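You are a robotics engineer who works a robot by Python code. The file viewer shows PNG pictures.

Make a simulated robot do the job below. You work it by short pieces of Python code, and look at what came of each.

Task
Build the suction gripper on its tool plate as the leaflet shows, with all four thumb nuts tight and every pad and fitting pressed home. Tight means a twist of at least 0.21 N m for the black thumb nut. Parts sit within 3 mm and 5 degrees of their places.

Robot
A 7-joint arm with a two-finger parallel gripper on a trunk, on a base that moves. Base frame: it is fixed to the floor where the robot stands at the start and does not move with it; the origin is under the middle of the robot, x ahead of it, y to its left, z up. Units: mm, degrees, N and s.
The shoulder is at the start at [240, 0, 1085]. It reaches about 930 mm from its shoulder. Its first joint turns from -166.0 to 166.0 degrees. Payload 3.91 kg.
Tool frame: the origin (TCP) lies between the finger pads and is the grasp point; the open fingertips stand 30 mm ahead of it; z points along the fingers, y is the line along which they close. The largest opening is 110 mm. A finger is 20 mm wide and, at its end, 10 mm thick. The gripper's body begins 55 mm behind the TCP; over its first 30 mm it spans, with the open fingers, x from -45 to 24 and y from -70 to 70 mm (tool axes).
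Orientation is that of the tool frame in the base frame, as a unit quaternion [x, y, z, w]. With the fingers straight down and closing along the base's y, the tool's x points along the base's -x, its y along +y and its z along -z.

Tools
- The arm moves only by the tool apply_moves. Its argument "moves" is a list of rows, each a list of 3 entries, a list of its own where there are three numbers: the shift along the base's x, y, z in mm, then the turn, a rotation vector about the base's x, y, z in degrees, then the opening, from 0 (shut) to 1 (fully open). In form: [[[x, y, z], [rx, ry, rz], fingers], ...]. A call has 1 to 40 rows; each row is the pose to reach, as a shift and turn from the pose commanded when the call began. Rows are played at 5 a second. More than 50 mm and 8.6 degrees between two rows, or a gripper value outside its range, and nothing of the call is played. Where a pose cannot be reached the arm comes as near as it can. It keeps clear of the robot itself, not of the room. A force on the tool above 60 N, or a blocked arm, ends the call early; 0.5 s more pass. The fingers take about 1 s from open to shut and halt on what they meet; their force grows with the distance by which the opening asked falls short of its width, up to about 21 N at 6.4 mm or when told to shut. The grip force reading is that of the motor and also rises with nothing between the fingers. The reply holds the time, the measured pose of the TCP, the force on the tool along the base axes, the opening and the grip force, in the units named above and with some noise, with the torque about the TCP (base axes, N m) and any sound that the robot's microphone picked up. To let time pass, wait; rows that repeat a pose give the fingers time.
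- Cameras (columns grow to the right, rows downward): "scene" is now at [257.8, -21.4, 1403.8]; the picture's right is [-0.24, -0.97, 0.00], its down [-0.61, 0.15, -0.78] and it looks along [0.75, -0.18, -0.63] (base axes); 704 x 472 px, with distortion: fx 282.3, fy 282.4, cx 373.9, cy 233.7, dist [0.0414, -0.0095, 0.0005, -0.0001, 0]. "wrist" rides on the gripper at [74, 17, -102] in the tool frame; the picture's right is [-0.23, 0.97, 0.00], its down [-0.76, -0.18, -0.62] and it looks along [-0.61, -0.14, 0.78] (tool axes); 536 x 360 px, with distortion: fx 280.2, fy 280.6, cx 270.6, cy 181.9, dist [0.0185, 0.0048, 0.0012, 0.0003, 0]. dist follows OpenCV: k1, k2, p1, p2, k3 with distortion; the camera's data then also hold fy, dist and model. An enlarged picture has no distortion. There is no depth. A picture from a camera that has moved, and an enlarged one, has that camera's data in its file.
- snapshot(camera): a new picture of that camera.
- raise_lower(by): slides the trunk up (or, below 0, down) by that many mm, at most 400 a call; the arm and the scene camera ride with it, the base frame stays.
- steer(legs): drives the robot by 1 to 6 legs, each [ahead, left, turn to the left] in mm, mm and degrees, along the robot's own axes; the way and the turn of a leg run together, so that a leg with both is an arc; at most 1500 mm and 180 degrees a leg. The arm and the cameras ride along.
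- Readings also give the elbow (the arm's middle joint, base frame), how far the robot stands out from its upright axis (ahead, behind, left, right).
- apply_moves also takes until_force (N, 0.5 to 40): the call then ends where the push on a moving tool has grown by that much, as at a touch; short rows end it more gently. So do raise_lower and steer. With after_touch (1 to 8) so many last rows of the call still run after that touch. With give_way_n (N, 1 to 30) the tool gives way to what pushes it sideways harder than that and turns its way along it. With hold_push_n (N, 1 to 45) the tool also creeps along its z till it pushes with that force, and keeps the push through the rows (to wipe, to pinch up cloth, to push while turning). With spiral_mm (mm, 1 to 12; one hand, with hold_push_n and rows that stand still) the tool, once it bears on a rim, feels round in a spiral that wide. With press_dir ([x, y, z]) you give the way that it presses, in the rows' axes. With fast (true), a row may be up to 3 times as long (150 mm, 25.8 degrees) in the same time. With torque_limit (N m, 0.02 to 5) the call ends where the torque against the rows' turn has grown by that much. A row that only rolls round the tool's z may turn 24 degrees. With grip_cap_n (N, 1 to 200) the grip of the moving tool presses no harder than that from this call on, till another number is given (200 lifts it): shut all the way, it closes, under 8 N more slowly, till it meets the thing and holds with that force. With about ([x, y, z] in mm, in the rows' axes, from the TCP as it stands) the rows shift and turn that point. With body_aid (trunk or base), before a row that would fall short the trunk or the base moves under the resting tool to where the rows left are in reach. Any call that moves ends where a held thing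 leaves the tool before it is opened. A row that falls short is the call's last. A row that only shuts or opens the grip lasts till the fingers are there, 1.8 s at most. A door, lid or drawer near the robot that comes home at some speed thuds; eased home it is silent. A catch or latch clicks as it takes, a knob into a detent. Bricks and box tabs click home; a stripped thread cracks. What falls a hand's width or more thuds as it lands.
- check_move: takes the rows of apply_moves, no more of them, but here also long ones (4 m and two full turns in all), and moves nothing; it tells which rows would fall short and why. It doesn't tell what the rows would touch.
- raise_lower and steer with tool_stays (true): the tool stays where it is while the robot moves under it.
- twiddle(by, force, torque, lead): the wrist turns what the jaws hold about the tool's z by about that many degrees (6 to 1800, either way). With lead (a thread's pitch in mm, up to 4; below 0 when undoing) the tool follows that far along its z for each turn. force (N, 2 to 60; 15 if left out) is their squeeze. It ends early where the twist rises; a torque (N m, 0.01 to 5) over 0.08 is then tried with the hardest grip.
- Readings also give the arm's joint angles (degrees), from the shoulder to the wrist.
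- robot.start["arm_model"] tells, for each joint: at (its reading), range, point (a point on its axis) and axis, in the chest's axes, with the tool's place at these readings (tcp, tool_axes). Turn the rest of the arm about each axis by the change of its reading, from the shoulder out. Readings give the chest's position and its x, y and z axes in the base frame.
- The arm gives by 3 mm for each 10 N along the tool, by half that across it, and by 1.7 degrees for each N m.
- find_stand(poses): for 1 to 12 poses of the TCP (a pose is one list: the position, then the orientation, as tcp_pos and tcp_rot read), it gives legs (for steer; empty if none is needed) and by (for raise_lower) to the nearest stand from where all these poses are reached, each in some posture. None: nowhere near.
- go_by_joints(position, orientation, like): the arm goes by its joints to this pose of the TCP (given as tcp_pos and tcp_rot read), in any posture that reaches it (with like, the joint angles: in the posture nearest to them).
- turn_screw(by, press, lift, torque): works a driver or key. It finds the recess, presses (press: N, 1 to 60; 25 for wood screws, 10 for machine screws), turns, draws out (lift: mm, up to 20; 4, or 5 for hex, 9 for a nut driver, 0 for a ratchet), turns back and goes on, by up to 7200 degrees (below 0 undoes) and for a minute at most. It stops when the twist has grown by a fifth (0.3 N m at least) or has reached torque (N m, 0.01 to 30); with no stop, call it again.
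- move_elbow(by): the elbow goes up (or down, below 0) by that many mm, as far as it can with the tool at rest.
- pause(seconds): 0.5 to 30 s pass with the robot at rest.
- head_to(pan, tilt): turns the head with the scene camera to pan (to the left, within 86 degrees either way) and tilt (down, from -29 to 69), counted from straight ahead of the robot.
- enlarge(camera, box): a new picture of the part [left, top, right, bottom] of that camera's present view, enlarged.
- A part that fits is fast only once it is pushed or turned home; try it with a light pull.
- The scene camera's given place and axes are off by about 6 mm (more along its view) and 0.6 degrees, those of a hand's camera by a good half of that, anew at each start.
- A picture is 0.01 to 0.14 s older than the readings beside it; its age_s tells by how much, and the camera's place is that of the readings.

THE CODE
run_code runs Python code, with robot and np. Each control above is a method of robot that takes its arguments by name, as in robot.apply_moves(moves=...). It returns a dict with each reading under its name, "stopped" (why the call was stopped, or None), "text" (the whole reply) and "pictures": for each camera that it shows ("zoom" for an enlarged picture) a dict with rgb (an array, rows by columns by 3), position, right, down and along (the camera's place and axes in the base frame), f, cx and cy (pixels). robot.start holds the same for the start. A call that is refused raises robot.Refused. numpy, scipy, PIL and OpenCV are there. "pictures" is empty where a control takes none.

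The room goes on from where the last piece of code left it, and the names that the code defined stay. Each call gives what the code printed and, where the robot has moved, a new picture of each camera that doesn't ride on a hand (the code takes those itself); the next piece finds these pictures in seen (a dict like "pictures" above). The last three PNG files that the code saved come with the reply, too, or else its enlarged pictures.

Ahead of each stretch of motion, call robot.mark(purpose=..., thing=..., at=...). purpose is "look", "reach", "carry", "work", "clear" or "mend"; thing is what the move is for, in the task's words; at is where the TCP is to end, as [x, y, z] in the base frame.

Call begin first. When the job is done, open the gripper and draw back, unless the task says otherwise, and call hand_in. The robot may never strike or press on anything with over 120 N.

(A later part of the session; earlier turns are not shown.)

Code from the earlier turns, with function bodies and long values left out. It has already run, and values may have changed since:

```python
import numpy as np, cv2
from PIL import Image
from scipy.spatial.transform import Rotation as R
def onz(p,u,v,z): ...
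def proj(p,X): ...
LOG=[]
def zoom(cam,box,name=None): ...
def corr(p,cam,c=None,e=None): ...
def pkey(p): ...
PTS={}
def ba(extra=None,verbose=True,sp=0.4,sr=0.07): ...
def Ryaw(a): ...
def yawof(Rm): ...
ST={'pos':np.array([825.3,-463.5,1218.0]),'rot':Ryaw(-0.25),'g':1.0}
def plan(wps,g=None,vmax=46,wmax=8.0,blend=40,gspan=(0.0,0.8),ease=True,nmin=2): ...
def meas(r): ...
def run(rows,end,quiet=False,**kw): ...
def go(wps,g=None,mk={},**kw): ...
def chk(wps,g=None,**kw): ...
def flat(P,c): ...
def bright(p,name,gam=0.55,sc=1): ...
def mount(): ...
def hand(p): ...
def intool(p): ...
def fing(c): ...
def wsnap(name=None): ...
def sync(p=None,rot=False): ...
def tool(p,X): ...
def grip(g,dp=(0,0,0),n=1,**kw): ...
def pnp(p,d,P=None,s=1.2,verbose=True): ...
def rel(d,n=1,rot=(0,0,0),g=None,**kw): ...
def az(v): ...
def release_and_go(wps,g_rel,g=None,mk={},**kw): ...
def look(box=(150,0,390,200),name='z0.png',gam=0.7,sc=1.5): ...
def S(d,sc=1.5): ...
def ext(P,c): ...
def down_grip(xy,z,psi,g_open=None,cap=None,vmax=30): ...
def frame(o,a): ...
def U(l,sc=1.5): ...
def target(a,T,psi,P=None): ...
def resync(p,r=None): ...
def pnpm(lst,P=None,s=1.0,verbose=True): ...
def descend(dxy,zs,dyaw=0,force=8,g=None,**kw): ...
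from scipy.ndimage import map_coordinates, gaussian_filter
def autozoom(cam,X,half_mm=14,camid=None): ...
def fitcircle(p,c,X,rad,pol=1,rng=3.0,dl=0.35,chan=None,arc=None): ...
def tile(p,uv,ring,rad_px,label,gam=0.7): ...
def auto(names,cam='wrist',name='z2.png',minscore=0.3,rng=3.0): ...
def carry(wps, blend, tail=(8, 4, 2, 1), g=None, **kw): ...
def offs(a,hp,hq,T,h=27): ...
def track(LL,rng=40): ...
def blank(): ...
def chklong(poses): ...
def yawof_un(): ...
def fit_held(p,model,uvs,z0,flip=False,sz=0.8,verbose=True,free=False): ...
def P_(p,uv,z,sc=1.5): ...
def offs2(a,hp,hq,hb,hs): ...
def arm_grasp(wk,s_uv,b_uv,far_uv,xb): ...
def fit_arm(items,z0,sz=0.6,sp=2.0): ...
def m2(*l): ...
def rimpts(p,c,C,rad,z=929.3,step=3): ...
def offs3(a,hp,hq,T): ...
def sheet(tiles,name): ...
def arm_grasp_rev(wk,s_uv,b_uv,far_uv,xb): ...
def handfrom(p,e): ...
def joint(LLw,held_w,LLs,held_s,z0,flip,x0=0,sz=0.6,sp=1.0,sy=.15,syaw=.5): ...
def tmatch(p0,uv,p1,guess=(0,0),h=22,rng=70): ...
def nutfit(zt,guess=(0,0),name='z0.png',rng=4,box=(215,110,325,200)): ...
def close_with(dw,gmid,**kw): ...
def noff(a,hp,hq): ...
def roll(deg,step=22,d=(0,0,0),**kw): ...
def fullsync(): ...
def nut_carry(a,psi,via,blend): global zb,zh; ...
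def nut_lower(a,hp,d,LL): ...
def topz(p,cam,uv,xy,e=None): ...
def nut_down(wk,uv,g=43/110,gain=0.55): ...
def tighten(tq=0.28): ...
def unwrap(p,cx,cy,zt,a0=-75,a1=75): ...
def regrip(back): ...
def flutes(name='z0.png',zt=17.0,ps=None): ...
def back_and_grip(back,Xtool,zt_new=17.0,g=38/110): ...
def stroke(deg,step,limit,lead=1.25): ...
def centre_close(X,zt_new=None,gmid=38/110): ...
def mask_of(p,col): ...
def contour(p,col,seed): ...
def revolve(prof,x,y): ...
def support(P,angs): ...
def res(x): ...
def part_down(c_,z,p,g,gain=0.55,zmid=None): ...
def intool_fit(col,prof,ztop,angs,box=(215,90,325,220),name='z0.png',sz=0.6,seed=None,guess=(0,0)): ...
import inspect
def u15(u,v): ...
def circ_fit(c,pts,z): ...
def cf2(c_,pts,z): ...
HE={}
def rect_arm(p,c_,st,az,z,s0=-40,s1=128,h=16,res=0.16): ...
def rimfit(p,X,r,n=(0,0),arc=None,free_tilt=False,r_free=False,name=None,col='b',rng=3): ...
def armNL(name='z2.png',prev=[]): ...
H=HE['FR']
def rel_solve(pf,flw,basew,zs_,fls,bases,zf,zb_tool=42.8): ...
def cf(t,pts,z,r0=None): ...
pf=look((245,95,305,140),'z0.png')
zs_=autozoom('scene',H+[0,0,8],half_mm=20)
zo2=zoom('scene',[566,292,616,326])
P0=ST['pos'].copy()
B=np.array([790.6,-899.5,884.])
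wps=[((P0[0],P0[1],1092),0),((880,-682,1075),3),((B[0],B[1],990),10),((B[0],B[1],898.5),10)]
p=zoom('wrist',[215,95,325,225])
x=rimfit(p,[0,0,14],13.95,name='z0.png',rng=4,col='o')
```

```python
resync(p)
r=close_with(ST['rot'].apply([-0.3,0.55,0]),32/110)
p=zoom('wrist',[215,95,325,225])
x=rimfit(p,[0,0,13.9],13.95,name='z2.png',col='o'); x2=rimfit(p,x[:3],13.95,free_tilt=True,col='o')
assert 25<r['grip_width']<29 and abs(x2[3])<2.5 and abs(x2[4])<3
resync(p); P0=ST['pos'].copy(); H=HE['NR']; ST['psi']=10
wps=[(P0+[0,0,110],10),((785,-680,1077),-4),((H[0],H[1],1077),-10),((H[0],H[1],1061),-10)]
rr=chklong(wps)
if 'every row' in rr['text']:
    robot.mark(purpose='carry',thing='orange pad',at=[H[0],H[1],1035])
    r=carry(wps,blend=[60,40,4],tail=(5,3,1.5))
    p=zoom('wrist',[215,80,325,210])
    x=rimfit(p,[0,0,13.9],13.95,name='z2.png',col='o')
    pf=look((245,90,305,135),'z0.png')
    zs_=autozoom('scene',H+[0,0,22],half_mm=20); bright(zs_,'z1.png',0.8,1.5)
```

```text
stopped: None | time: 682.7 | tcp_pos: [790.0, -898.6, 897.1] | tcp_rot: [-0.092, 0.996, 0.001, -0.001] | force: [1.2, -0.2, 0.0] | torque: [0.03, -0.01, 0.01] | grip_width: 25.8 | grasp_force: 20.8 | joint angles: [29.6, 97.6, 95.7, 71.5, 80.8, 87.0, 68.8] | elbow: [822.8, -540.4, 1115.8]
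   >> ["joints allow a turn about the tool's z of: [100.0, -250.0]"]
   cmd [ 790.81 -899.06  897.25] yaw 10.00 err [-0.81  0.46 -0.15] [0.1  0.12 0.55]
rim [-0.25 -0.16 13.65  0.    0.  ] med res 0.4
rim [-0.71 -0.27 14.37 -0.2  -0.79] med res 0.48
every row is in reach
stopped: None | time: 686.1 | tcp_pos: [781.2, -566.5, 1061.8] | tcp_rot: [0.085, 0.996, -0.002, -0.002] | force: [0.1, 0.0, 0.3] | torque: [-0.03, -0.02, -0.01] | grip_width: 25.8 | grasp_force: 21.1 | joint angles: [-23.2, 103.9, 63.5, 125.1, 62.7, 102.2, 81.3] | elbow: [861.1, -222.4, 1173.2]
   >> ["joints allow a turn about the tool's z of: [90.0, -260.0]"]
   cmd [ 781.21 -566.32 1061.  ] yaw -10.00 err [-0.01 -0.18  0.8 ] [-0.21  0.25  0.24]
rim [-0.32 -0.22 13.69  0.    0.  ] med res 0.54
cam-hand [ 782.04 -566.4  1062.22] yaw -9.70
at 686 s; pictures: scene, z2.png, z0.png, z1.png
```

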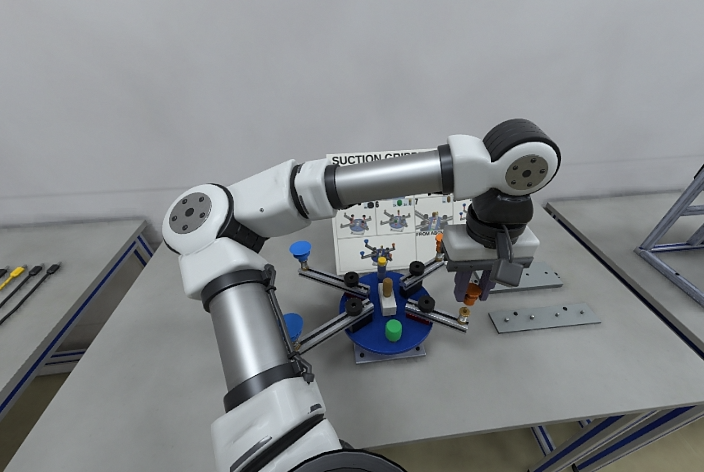

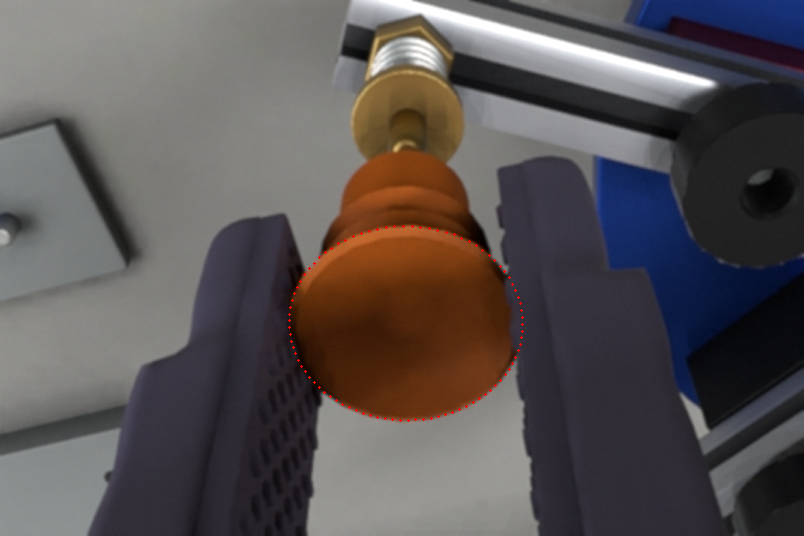

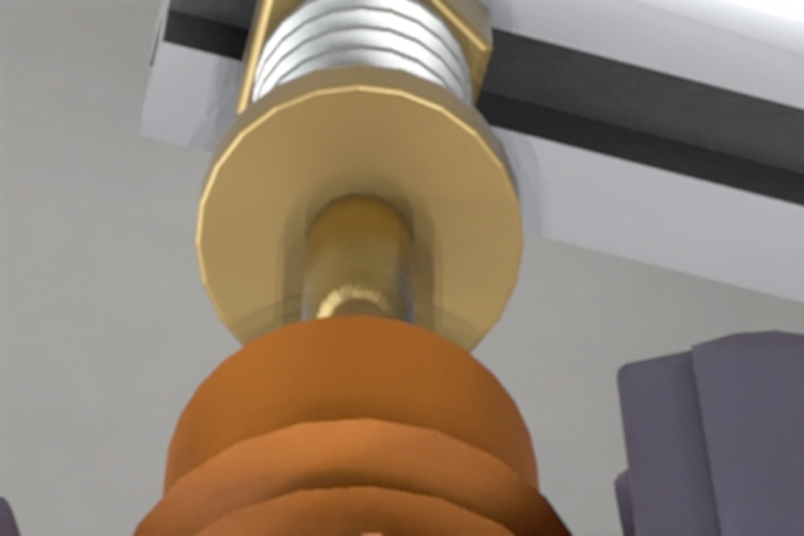

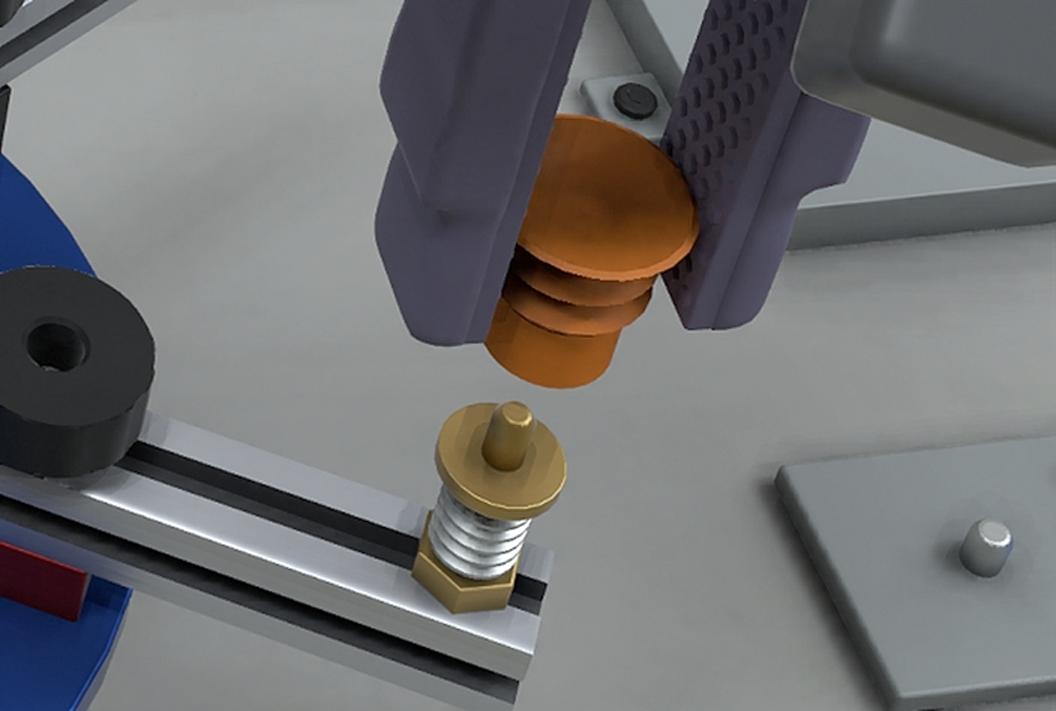

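```python
rel_solve(pf,[(198,243),(203,198),(222,157),(250,123),(288,100),(335,88),(380,88),(425,101),(465,126),(495,160),(515,200),(522,245),(515,288),(495,325),(240,340),(220,315),(203,280)],
 [(165,482),(178,428),(212,372),(260,338),(315,319),(365,316),(415,326),(475,358),(520,412),(537,475)],
 zs_,[(437,447),(447,421),(472,406),(540,421),(560,444),(566,470),(556,494),(530,506),(495,503),(462,487),(443,468)],[(485,345),(503,368),(532,383),(562,388),(590,382),(608,366)],991.2,zb_tool=43.7)
```

```text
D 26.1 wrist [-0.58  0.39] r 8.82 scene [-0.89  1.2 ]
D 27.1 wrist [-0.16  0.2 ] r 8.87 scene [-0.27  0.64]
D 28.1 wrist [0.25 0.02] r 8.92 scene [0.34 0.08]
base in tool [-0.6  -0.45] flange scene [ 781.09 -566.26]
at 686 s; pictures: none, as the robot has not moved
```

```python
robot.mark(purpose='work',thing='orange pad',at=[H[0],H[1],1035])
r=descend((0.2,0.05),[1057,1052,1048,1045.5,1043.5,1041.5,1039.5,1037.5,1035.5,1033.5,1031.5,1029.5,1027.5,1025.5,1023.5],force=10)
p=look((215,80,325,210),'z0.png')
x=rimfit(p,[-.5,0,13.7],13.95,col='o')
zs_=autozoom('scene',H+[0,0,8],half_mm=20); bright(zs_,'z1.png',0.8,1.5)
```

```text
stopped: stopped in row 14: the force on the tool changed by as much as was asked; the commanded pose now lies on the row's line, as far along as the tool got | time: 689.5 | tcp_pos: [782.1, -565.9, 1034.9] | tcp_rot: [0.085, 0.996, 0.001, 0.0] | force: [0.7, -0.6, 0.4] | torque: [0.14, 0.01, 0.0] | grip_width: 25.8 | grasp_force: 21.0 | joint angles: [-23.3, 102.2, 66.8, 127.4, 65.8, 100.5, 80.8] | elbow: [866.2, -223.9, 1160.8]
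   >> ["joints allow a turn about the tool's z of: [90.0, -260.0]", 'heard: snap', "stopped in row 14: the force on the tool changed by as much as was asked; the commanded pose now lies on the row's line, as far along as the tool got"]
   cmd [ 781.41 -566.27 1023.5 ] yaw -10.00 err [ 0.69  0.37 11.4 ] [ 0.11 -0.01  0.24]
cam-hand [ 782.14 -567.04 1033.62] yaw -9.77
rim [-0.32 -0.25 13.7   0.    0.  ] med res 0.45
at 689 s; pictures: scene, z0.png, z1.png
```

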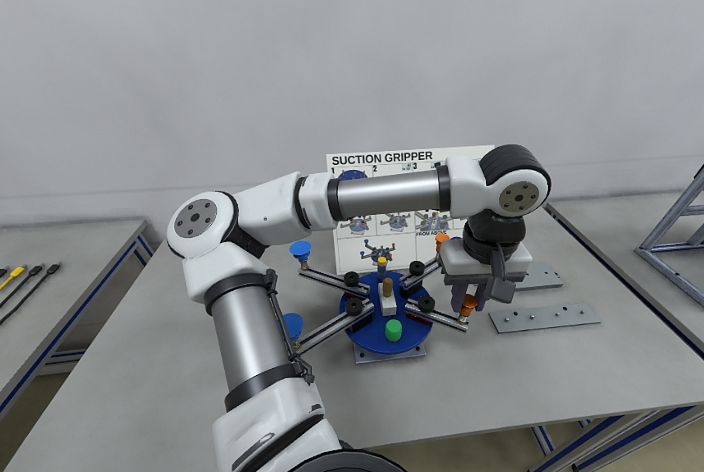

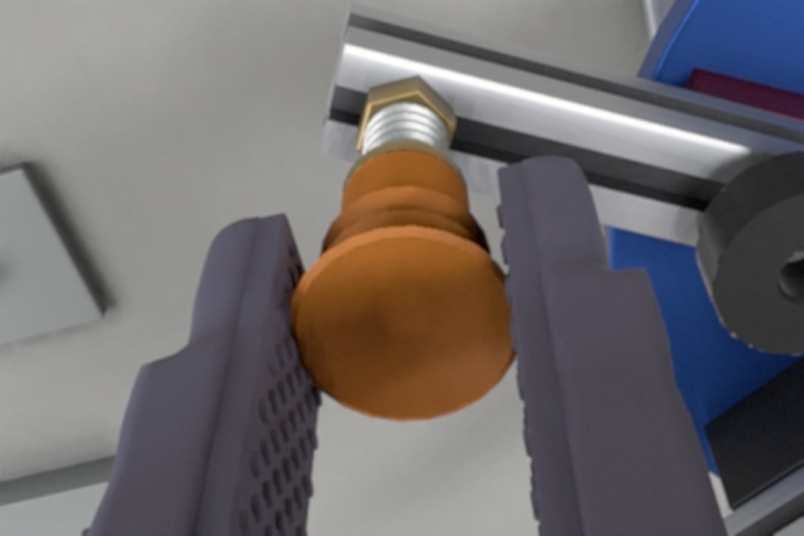

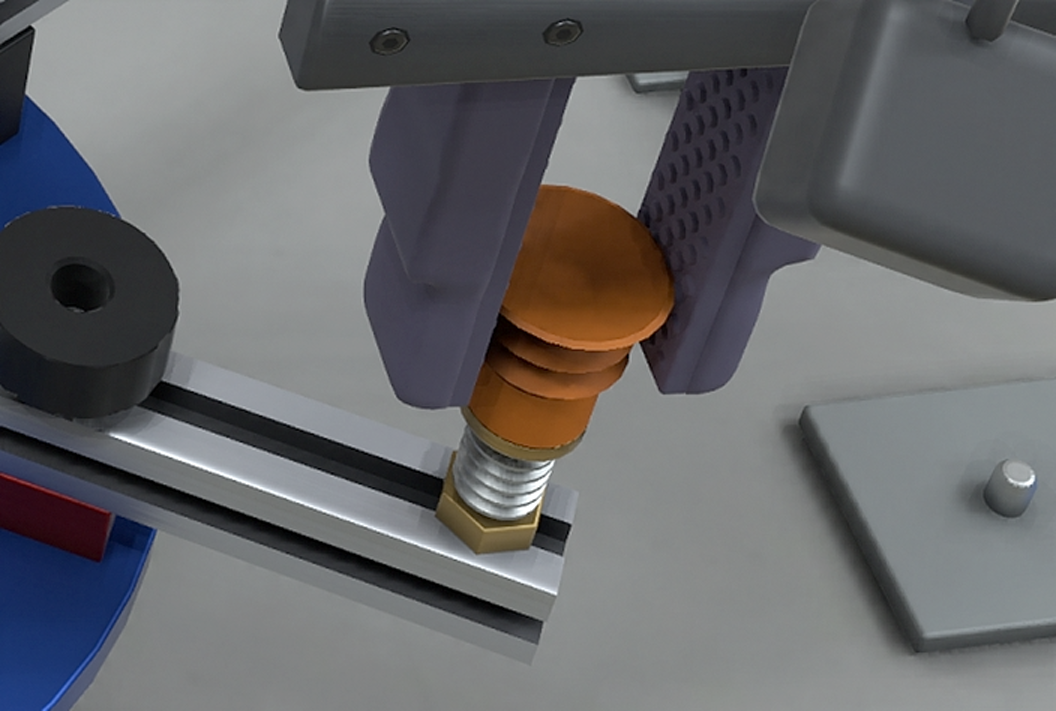

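```python
for i,(cp,cq,mp,mq,stp) in enumerate(LOG):
    for n in ['NL','FR','FL','NR']:
        if np.linalg.norm(np.array(mp)[:2]-PTS['st'+n][:2])<5 and mp[2]<1030:
            print(i,n,np.round(mp,1),'cmd yaw %.1f'%yawof(cq),'meas %.1f'%yawof(R.from_quat(mq)),(stp or '')[:70])
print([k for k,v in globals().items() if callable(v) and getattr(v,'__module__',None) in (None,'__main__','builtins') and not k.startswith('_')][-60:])
```

```text
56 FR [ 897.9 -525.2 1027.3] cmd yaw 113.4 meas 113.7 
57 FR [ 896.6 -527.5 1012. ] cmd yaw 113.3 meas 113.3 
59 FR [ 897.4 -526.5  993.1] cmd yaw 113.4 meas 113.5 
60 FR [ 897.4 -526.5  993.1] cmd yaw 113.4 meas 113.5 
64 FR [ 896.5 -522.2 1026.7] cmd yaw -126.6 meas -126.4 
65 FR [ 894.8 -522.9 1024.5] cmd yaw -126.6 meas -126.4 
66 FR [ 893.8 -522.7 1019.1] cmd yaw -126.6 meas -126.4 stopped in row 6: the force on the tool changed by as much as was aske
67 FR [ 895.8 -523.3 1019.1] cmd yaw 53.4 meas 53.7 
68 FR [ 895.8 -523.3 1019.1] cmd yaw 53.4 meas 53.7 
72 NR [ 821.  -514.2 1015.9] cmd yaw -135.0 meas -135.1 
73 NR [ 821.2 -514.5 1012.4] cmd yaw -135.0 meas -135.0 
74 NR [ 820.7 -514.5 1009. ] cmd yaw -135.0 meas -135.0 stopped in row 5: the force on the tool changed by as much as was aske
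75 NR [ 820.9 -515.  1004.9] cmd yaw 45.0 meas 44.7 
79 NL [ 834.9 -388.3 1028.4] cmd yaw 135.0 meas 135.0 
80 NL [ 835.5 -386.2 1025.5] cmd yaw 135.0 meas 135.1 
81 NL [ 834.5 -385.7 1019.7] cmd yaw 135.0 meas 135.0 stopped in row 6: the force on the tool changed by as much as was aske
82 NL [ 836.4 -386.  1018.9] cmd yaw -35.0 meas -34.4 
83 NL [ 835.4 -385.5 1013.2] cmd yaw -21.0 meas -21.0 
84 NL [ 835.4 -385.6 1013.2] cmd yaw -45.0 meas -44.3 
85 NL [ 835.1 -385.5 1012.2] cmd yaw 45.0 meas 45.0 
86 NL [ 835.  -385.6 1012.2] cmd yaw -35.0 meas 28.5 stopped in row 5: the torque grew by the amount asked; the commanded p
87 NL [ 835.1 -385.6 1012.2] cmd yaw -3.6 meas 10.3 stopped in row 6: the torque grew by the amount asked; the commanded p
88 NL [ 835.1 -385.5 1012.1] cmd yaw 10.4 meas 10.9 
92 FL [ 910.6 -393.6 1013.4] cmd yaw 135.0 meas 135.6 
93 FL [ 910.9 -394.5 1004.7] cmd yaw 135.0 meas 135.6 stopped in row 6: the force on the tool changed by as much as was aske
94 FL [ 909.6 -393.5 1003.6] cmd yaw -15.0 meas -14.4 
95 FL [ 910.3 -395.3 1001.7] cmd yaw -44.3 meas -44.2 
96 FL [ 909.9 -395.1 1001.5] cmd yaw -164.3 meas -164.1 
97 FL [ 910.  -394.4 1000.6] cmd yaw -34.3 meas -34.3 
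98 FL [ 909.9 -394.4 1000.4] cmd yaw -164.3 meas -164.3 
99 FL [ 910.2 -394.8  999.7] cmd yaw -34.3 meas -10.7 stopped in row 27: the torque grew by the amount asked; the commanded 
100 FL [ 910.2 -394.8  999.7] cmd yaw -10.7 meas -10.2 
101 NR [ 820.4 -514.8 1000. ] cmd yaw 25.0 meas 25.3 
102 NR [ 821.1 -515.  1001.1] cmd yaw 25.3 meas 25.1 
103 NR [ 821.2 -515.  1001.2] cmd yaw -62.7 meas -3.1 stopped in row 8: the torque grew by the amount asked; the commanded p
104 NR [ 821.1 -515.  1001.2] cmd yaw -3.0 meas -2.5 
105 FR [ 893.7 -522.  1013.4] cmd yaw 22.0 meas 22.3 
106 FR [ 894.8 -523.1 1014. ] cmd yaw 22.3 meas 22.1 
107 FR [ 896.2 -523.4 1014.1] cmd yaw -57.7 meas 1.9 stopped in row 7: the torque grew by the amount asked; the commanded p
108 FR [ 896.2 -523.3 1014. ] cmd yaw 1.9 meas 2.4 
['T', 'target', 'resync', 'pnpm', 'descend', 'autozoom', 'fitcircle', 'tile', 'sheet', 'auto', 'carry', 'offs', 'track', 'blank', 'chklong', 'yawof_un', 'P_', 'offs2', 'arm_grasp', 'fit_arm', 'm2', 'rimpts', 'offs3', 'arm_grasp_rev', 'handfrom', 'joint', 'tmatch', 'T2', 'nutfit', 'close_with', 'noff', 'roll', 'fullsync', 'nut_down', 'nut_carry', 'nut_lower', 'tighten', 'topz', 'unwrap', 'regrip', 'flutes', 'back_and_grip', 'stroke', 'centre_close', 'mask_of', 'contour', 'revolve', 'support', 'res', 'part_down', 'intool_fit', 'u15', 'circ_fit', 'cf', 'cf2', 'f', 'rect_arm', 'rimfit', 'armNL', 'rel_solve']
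at 689 s; pictures: none, as the robot has not moved
```

```python
robot.mark(purpose='clear',thing='orange pad',at=[H[0],H[1],1160])
r=grip(42/110)
resync(wsnap()); P0=ST['pos'].copy()
r=go([((P0[0],P0[1],1160),-10)],g=0.6,gspan=(0.3,0.9))
zf_=zoom('scene',[270,225,490,372]); bright(zf_,'z0.png',0.8,1.5)
w=wsnap(); bright(w,'w.png',0.7,1.5)
zl=zoom('scene',[320,145,500,270]); bright(zl,'z1.png',0.9,1.5)
```

```text
stopped: None | time: 690.2 | tcp_pos: [782.2, -565.8, 1034.9] | tcp_rot: [0.085, 0.996, 0.0, -0.001] | force: [-0.4, -0.7, 0.8] | torque: [0.01, 0.0, 0.01] | grip_width: 41.9 | grasp_force: 0.1 | joint angles: [-23.5, 102.0, 66.7, 127.4, 65.9, 100.3, 80.9] | elbow: [864.7, -222.7, 1162.1]
   >> ['mean force: [-0.01, 0.0, 0.18]', "joints allow a turn about the tool's z of: [90.0, -260.0]"]
   cmd [ 781.41 -566.27 1034.9 ] yaw -10.00 err [0.79 0.47 0.  ] [0.01 0.11 0.24]
stopped: None | time: 691.7 | tcp_pos: [780.8, -564.3, 1158.6] | tcp_rot: [0.085, 0.996, -0.001, 0.0] | force: [-0.9, 0.0, 1.3] | torque: [0.0, -0.01, -0.05] | grip_width: 65.4 | grasp_force: 0.1 | joint angles: [-23.1, 113.2, 55.8, 114.5, 53.1, 107.7, 84.9] | elbow: [838.7, -230.8, 1233.8]
   >> ["joints allow a turn about the tool's z of: [90.0, -260.0]"]
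   cmd [ 782.31 -565.56 1160.  ] yaw -10.00 err [-1.51  1.26 -1.4 ] [-0.11  0.01  0.24]
at 692 s; pictures: scene, z0.png, w.png, z1.png
```

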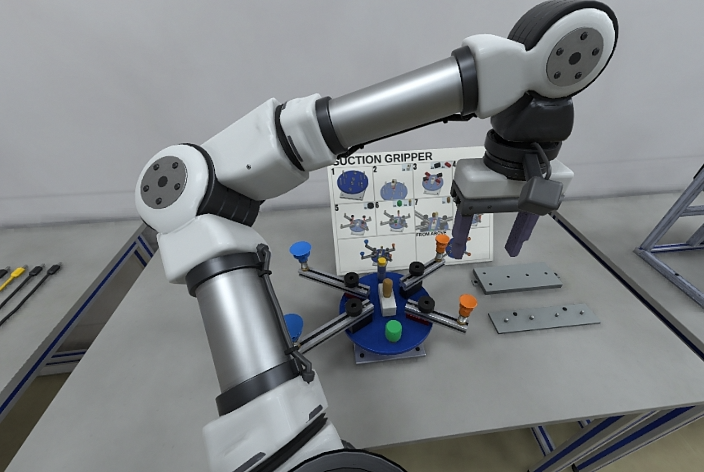

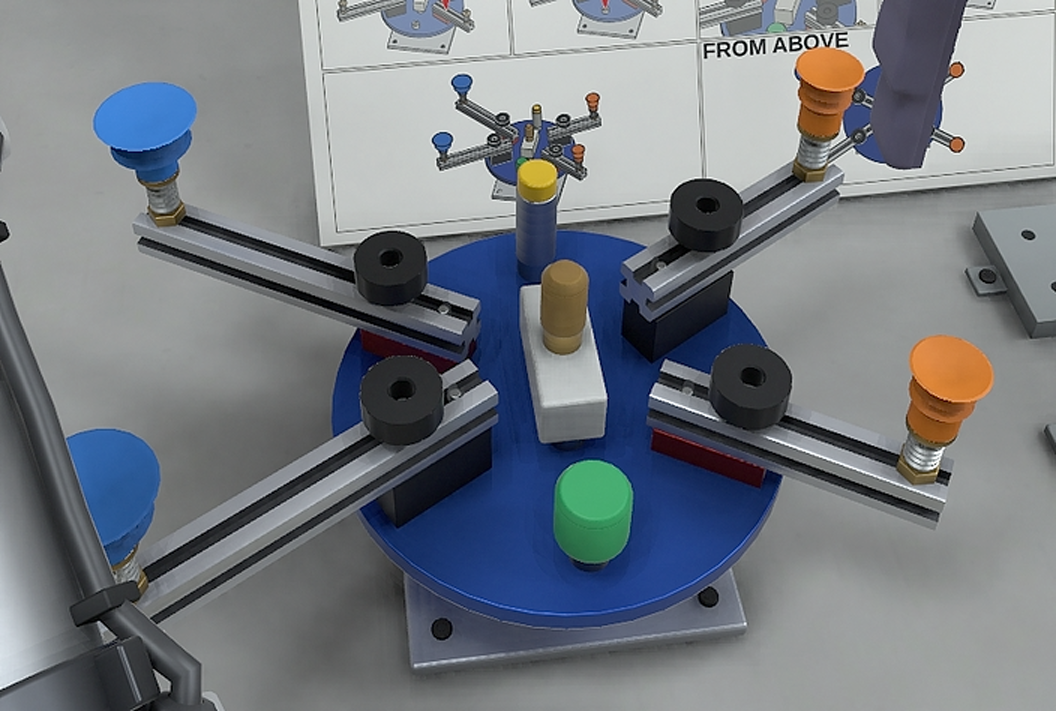

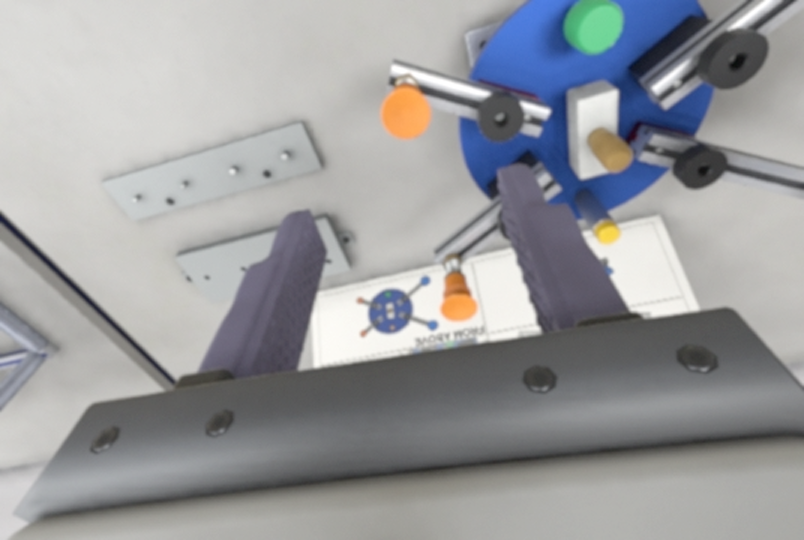

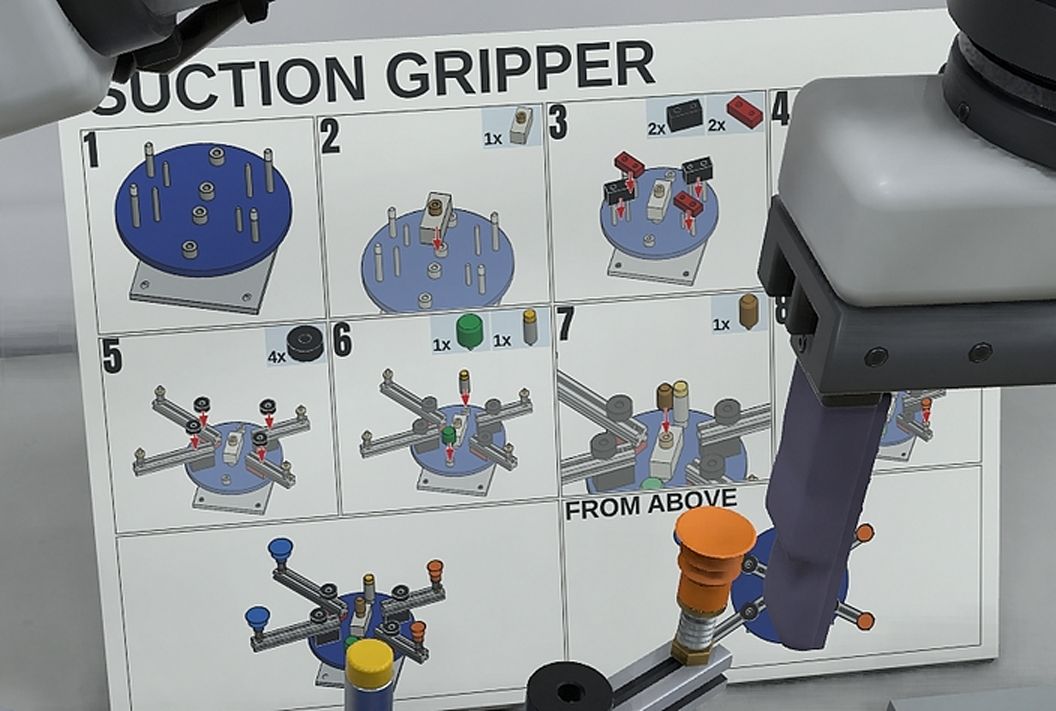

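```python
src=inspect.getsource(rimfit).replace('def rimfit(p,','def rimfit_s(p,').replace('t=intool(p)',"t=corr(p,'s')")
exec(src)
AZn={'FR':-66.58,'NL':113.42,'FL':53.42,'NR':-126.58}
tiles=[]
for n,Lr,rr,col in [('FL',109,20.75,'b'),('NL',109,20.75,'b'),('FR',65,13.95,'o'),('NR',65,13.95,'o')]:
    a=np.radians(AZn[n]); nom=np.r_[PTS['st'+n][:2]+Lr*np.array([np.cos(a),np.sin(a)]),HE[n][2]+30]
    q=autozoom('scene',nom-[0,0,12],half_mm=20)
    arc=None if n!='NL' else np.arange(-150,40,4)
    t_=corr(q,'s'); img=gaussian_filter(q['rgb'].astype(float),(0.8,0.8,0))
    x=rimfit_s(q,nom,rr,col=col,arc=arc,name='t.png',rng=3)
    xy=onz(t_,*proj(t_,x[:3])[0],nom[2])
    print(n,'at nominal height: offset',(xy-nom).round(2),'dist %.2f'%np.linalg.norm(xy-nom))
    tiles.append(cv2.resize(np.array(Image.open('t.png')),(528,355),interpolation=cv2.INTER_AREA))
Image.fromarray(np.vstack([np.hstack(tiles[:2]),np.hstack(tiles[2:])])).save('z2.png')
zc=zoom('scene',[350,252,430,345]); bright(zc,'z0.png',0.75,1.5)
im6=armNL()
```

```text
rim [ 973.14 -306.97 1022.56    0.      0.  ] med res 0.23
FL at nominal height: offset [0.11 0.31 0.  ] dist 0.33
rim [ 793.64 -285.27 1035.26    0.      0.  ] med res 0.27
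NL at nominal height: offset [1.78 0.86 0.  ] dist 1.97
rim [ 922.49 -583.97 1033.46    0.      0.  ] med res 0.16
FR at nominal height: offset [ 0.32 -0.14  0.  ] dist 0.35
rim [ 782.1  -567.16 1019.59    0.      0.  ] med res 0.18
NR at nominal height: offset [-0.7   0.82  0.  ] dist 1.08
slot centre px [ 93.7  99.3 102.6 106.3] angle -0.92 holder-stud mm -1.75 stud px 96.9
at 692 s; pictures: t.png, z2.png, z0.png
```

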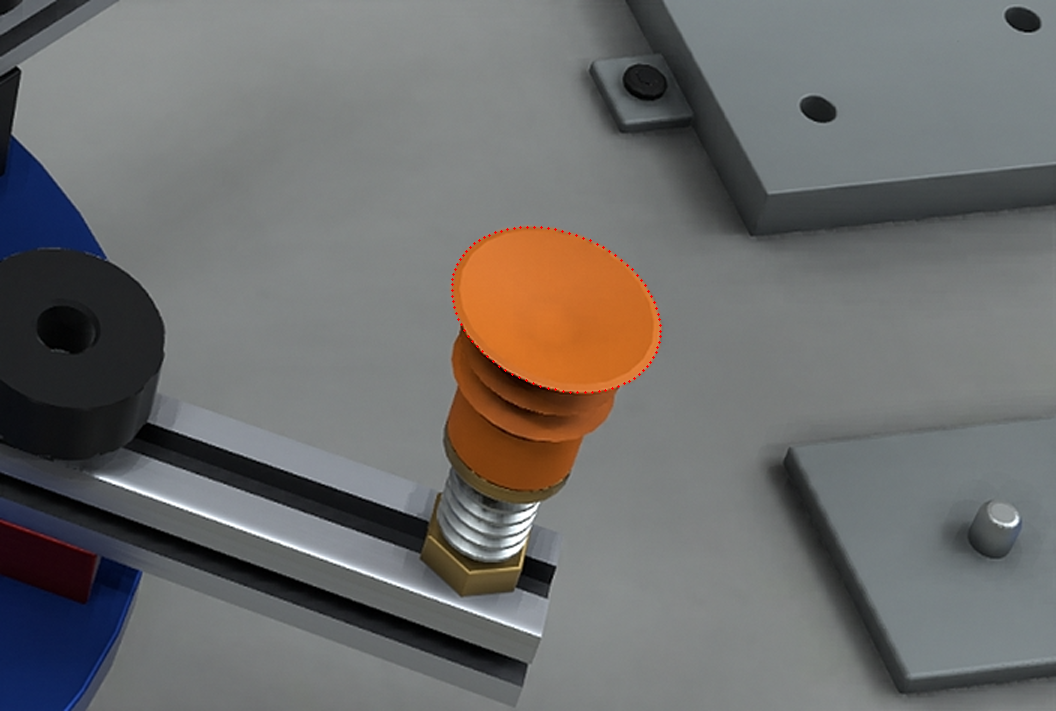

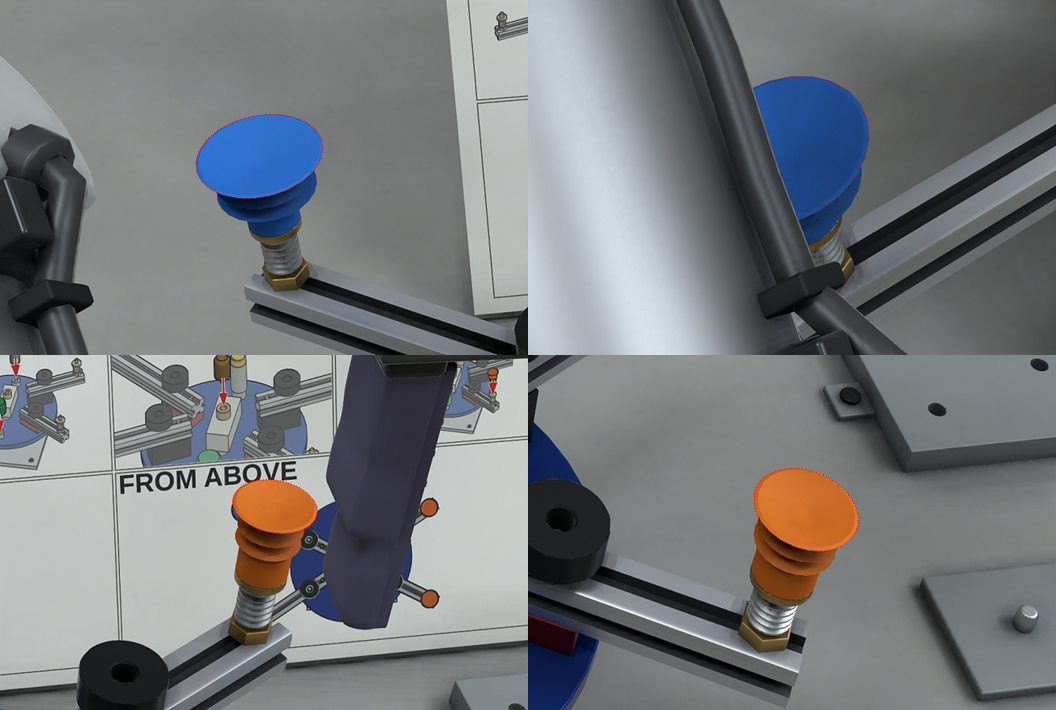

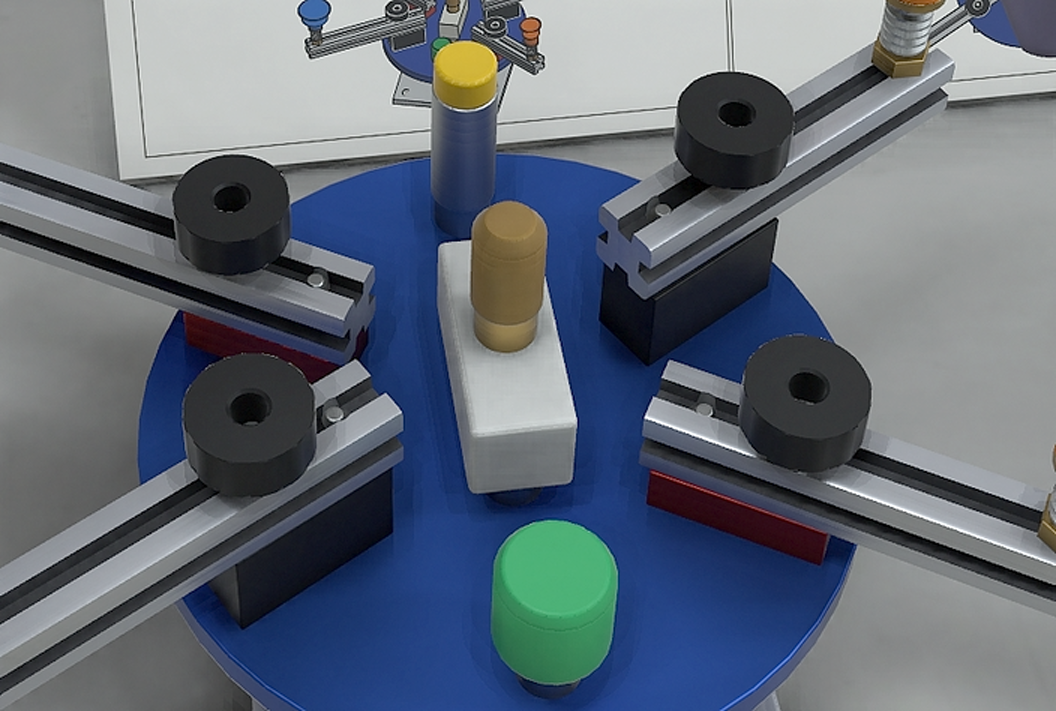

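Request:
hand_in()

```text
Handed in.
```

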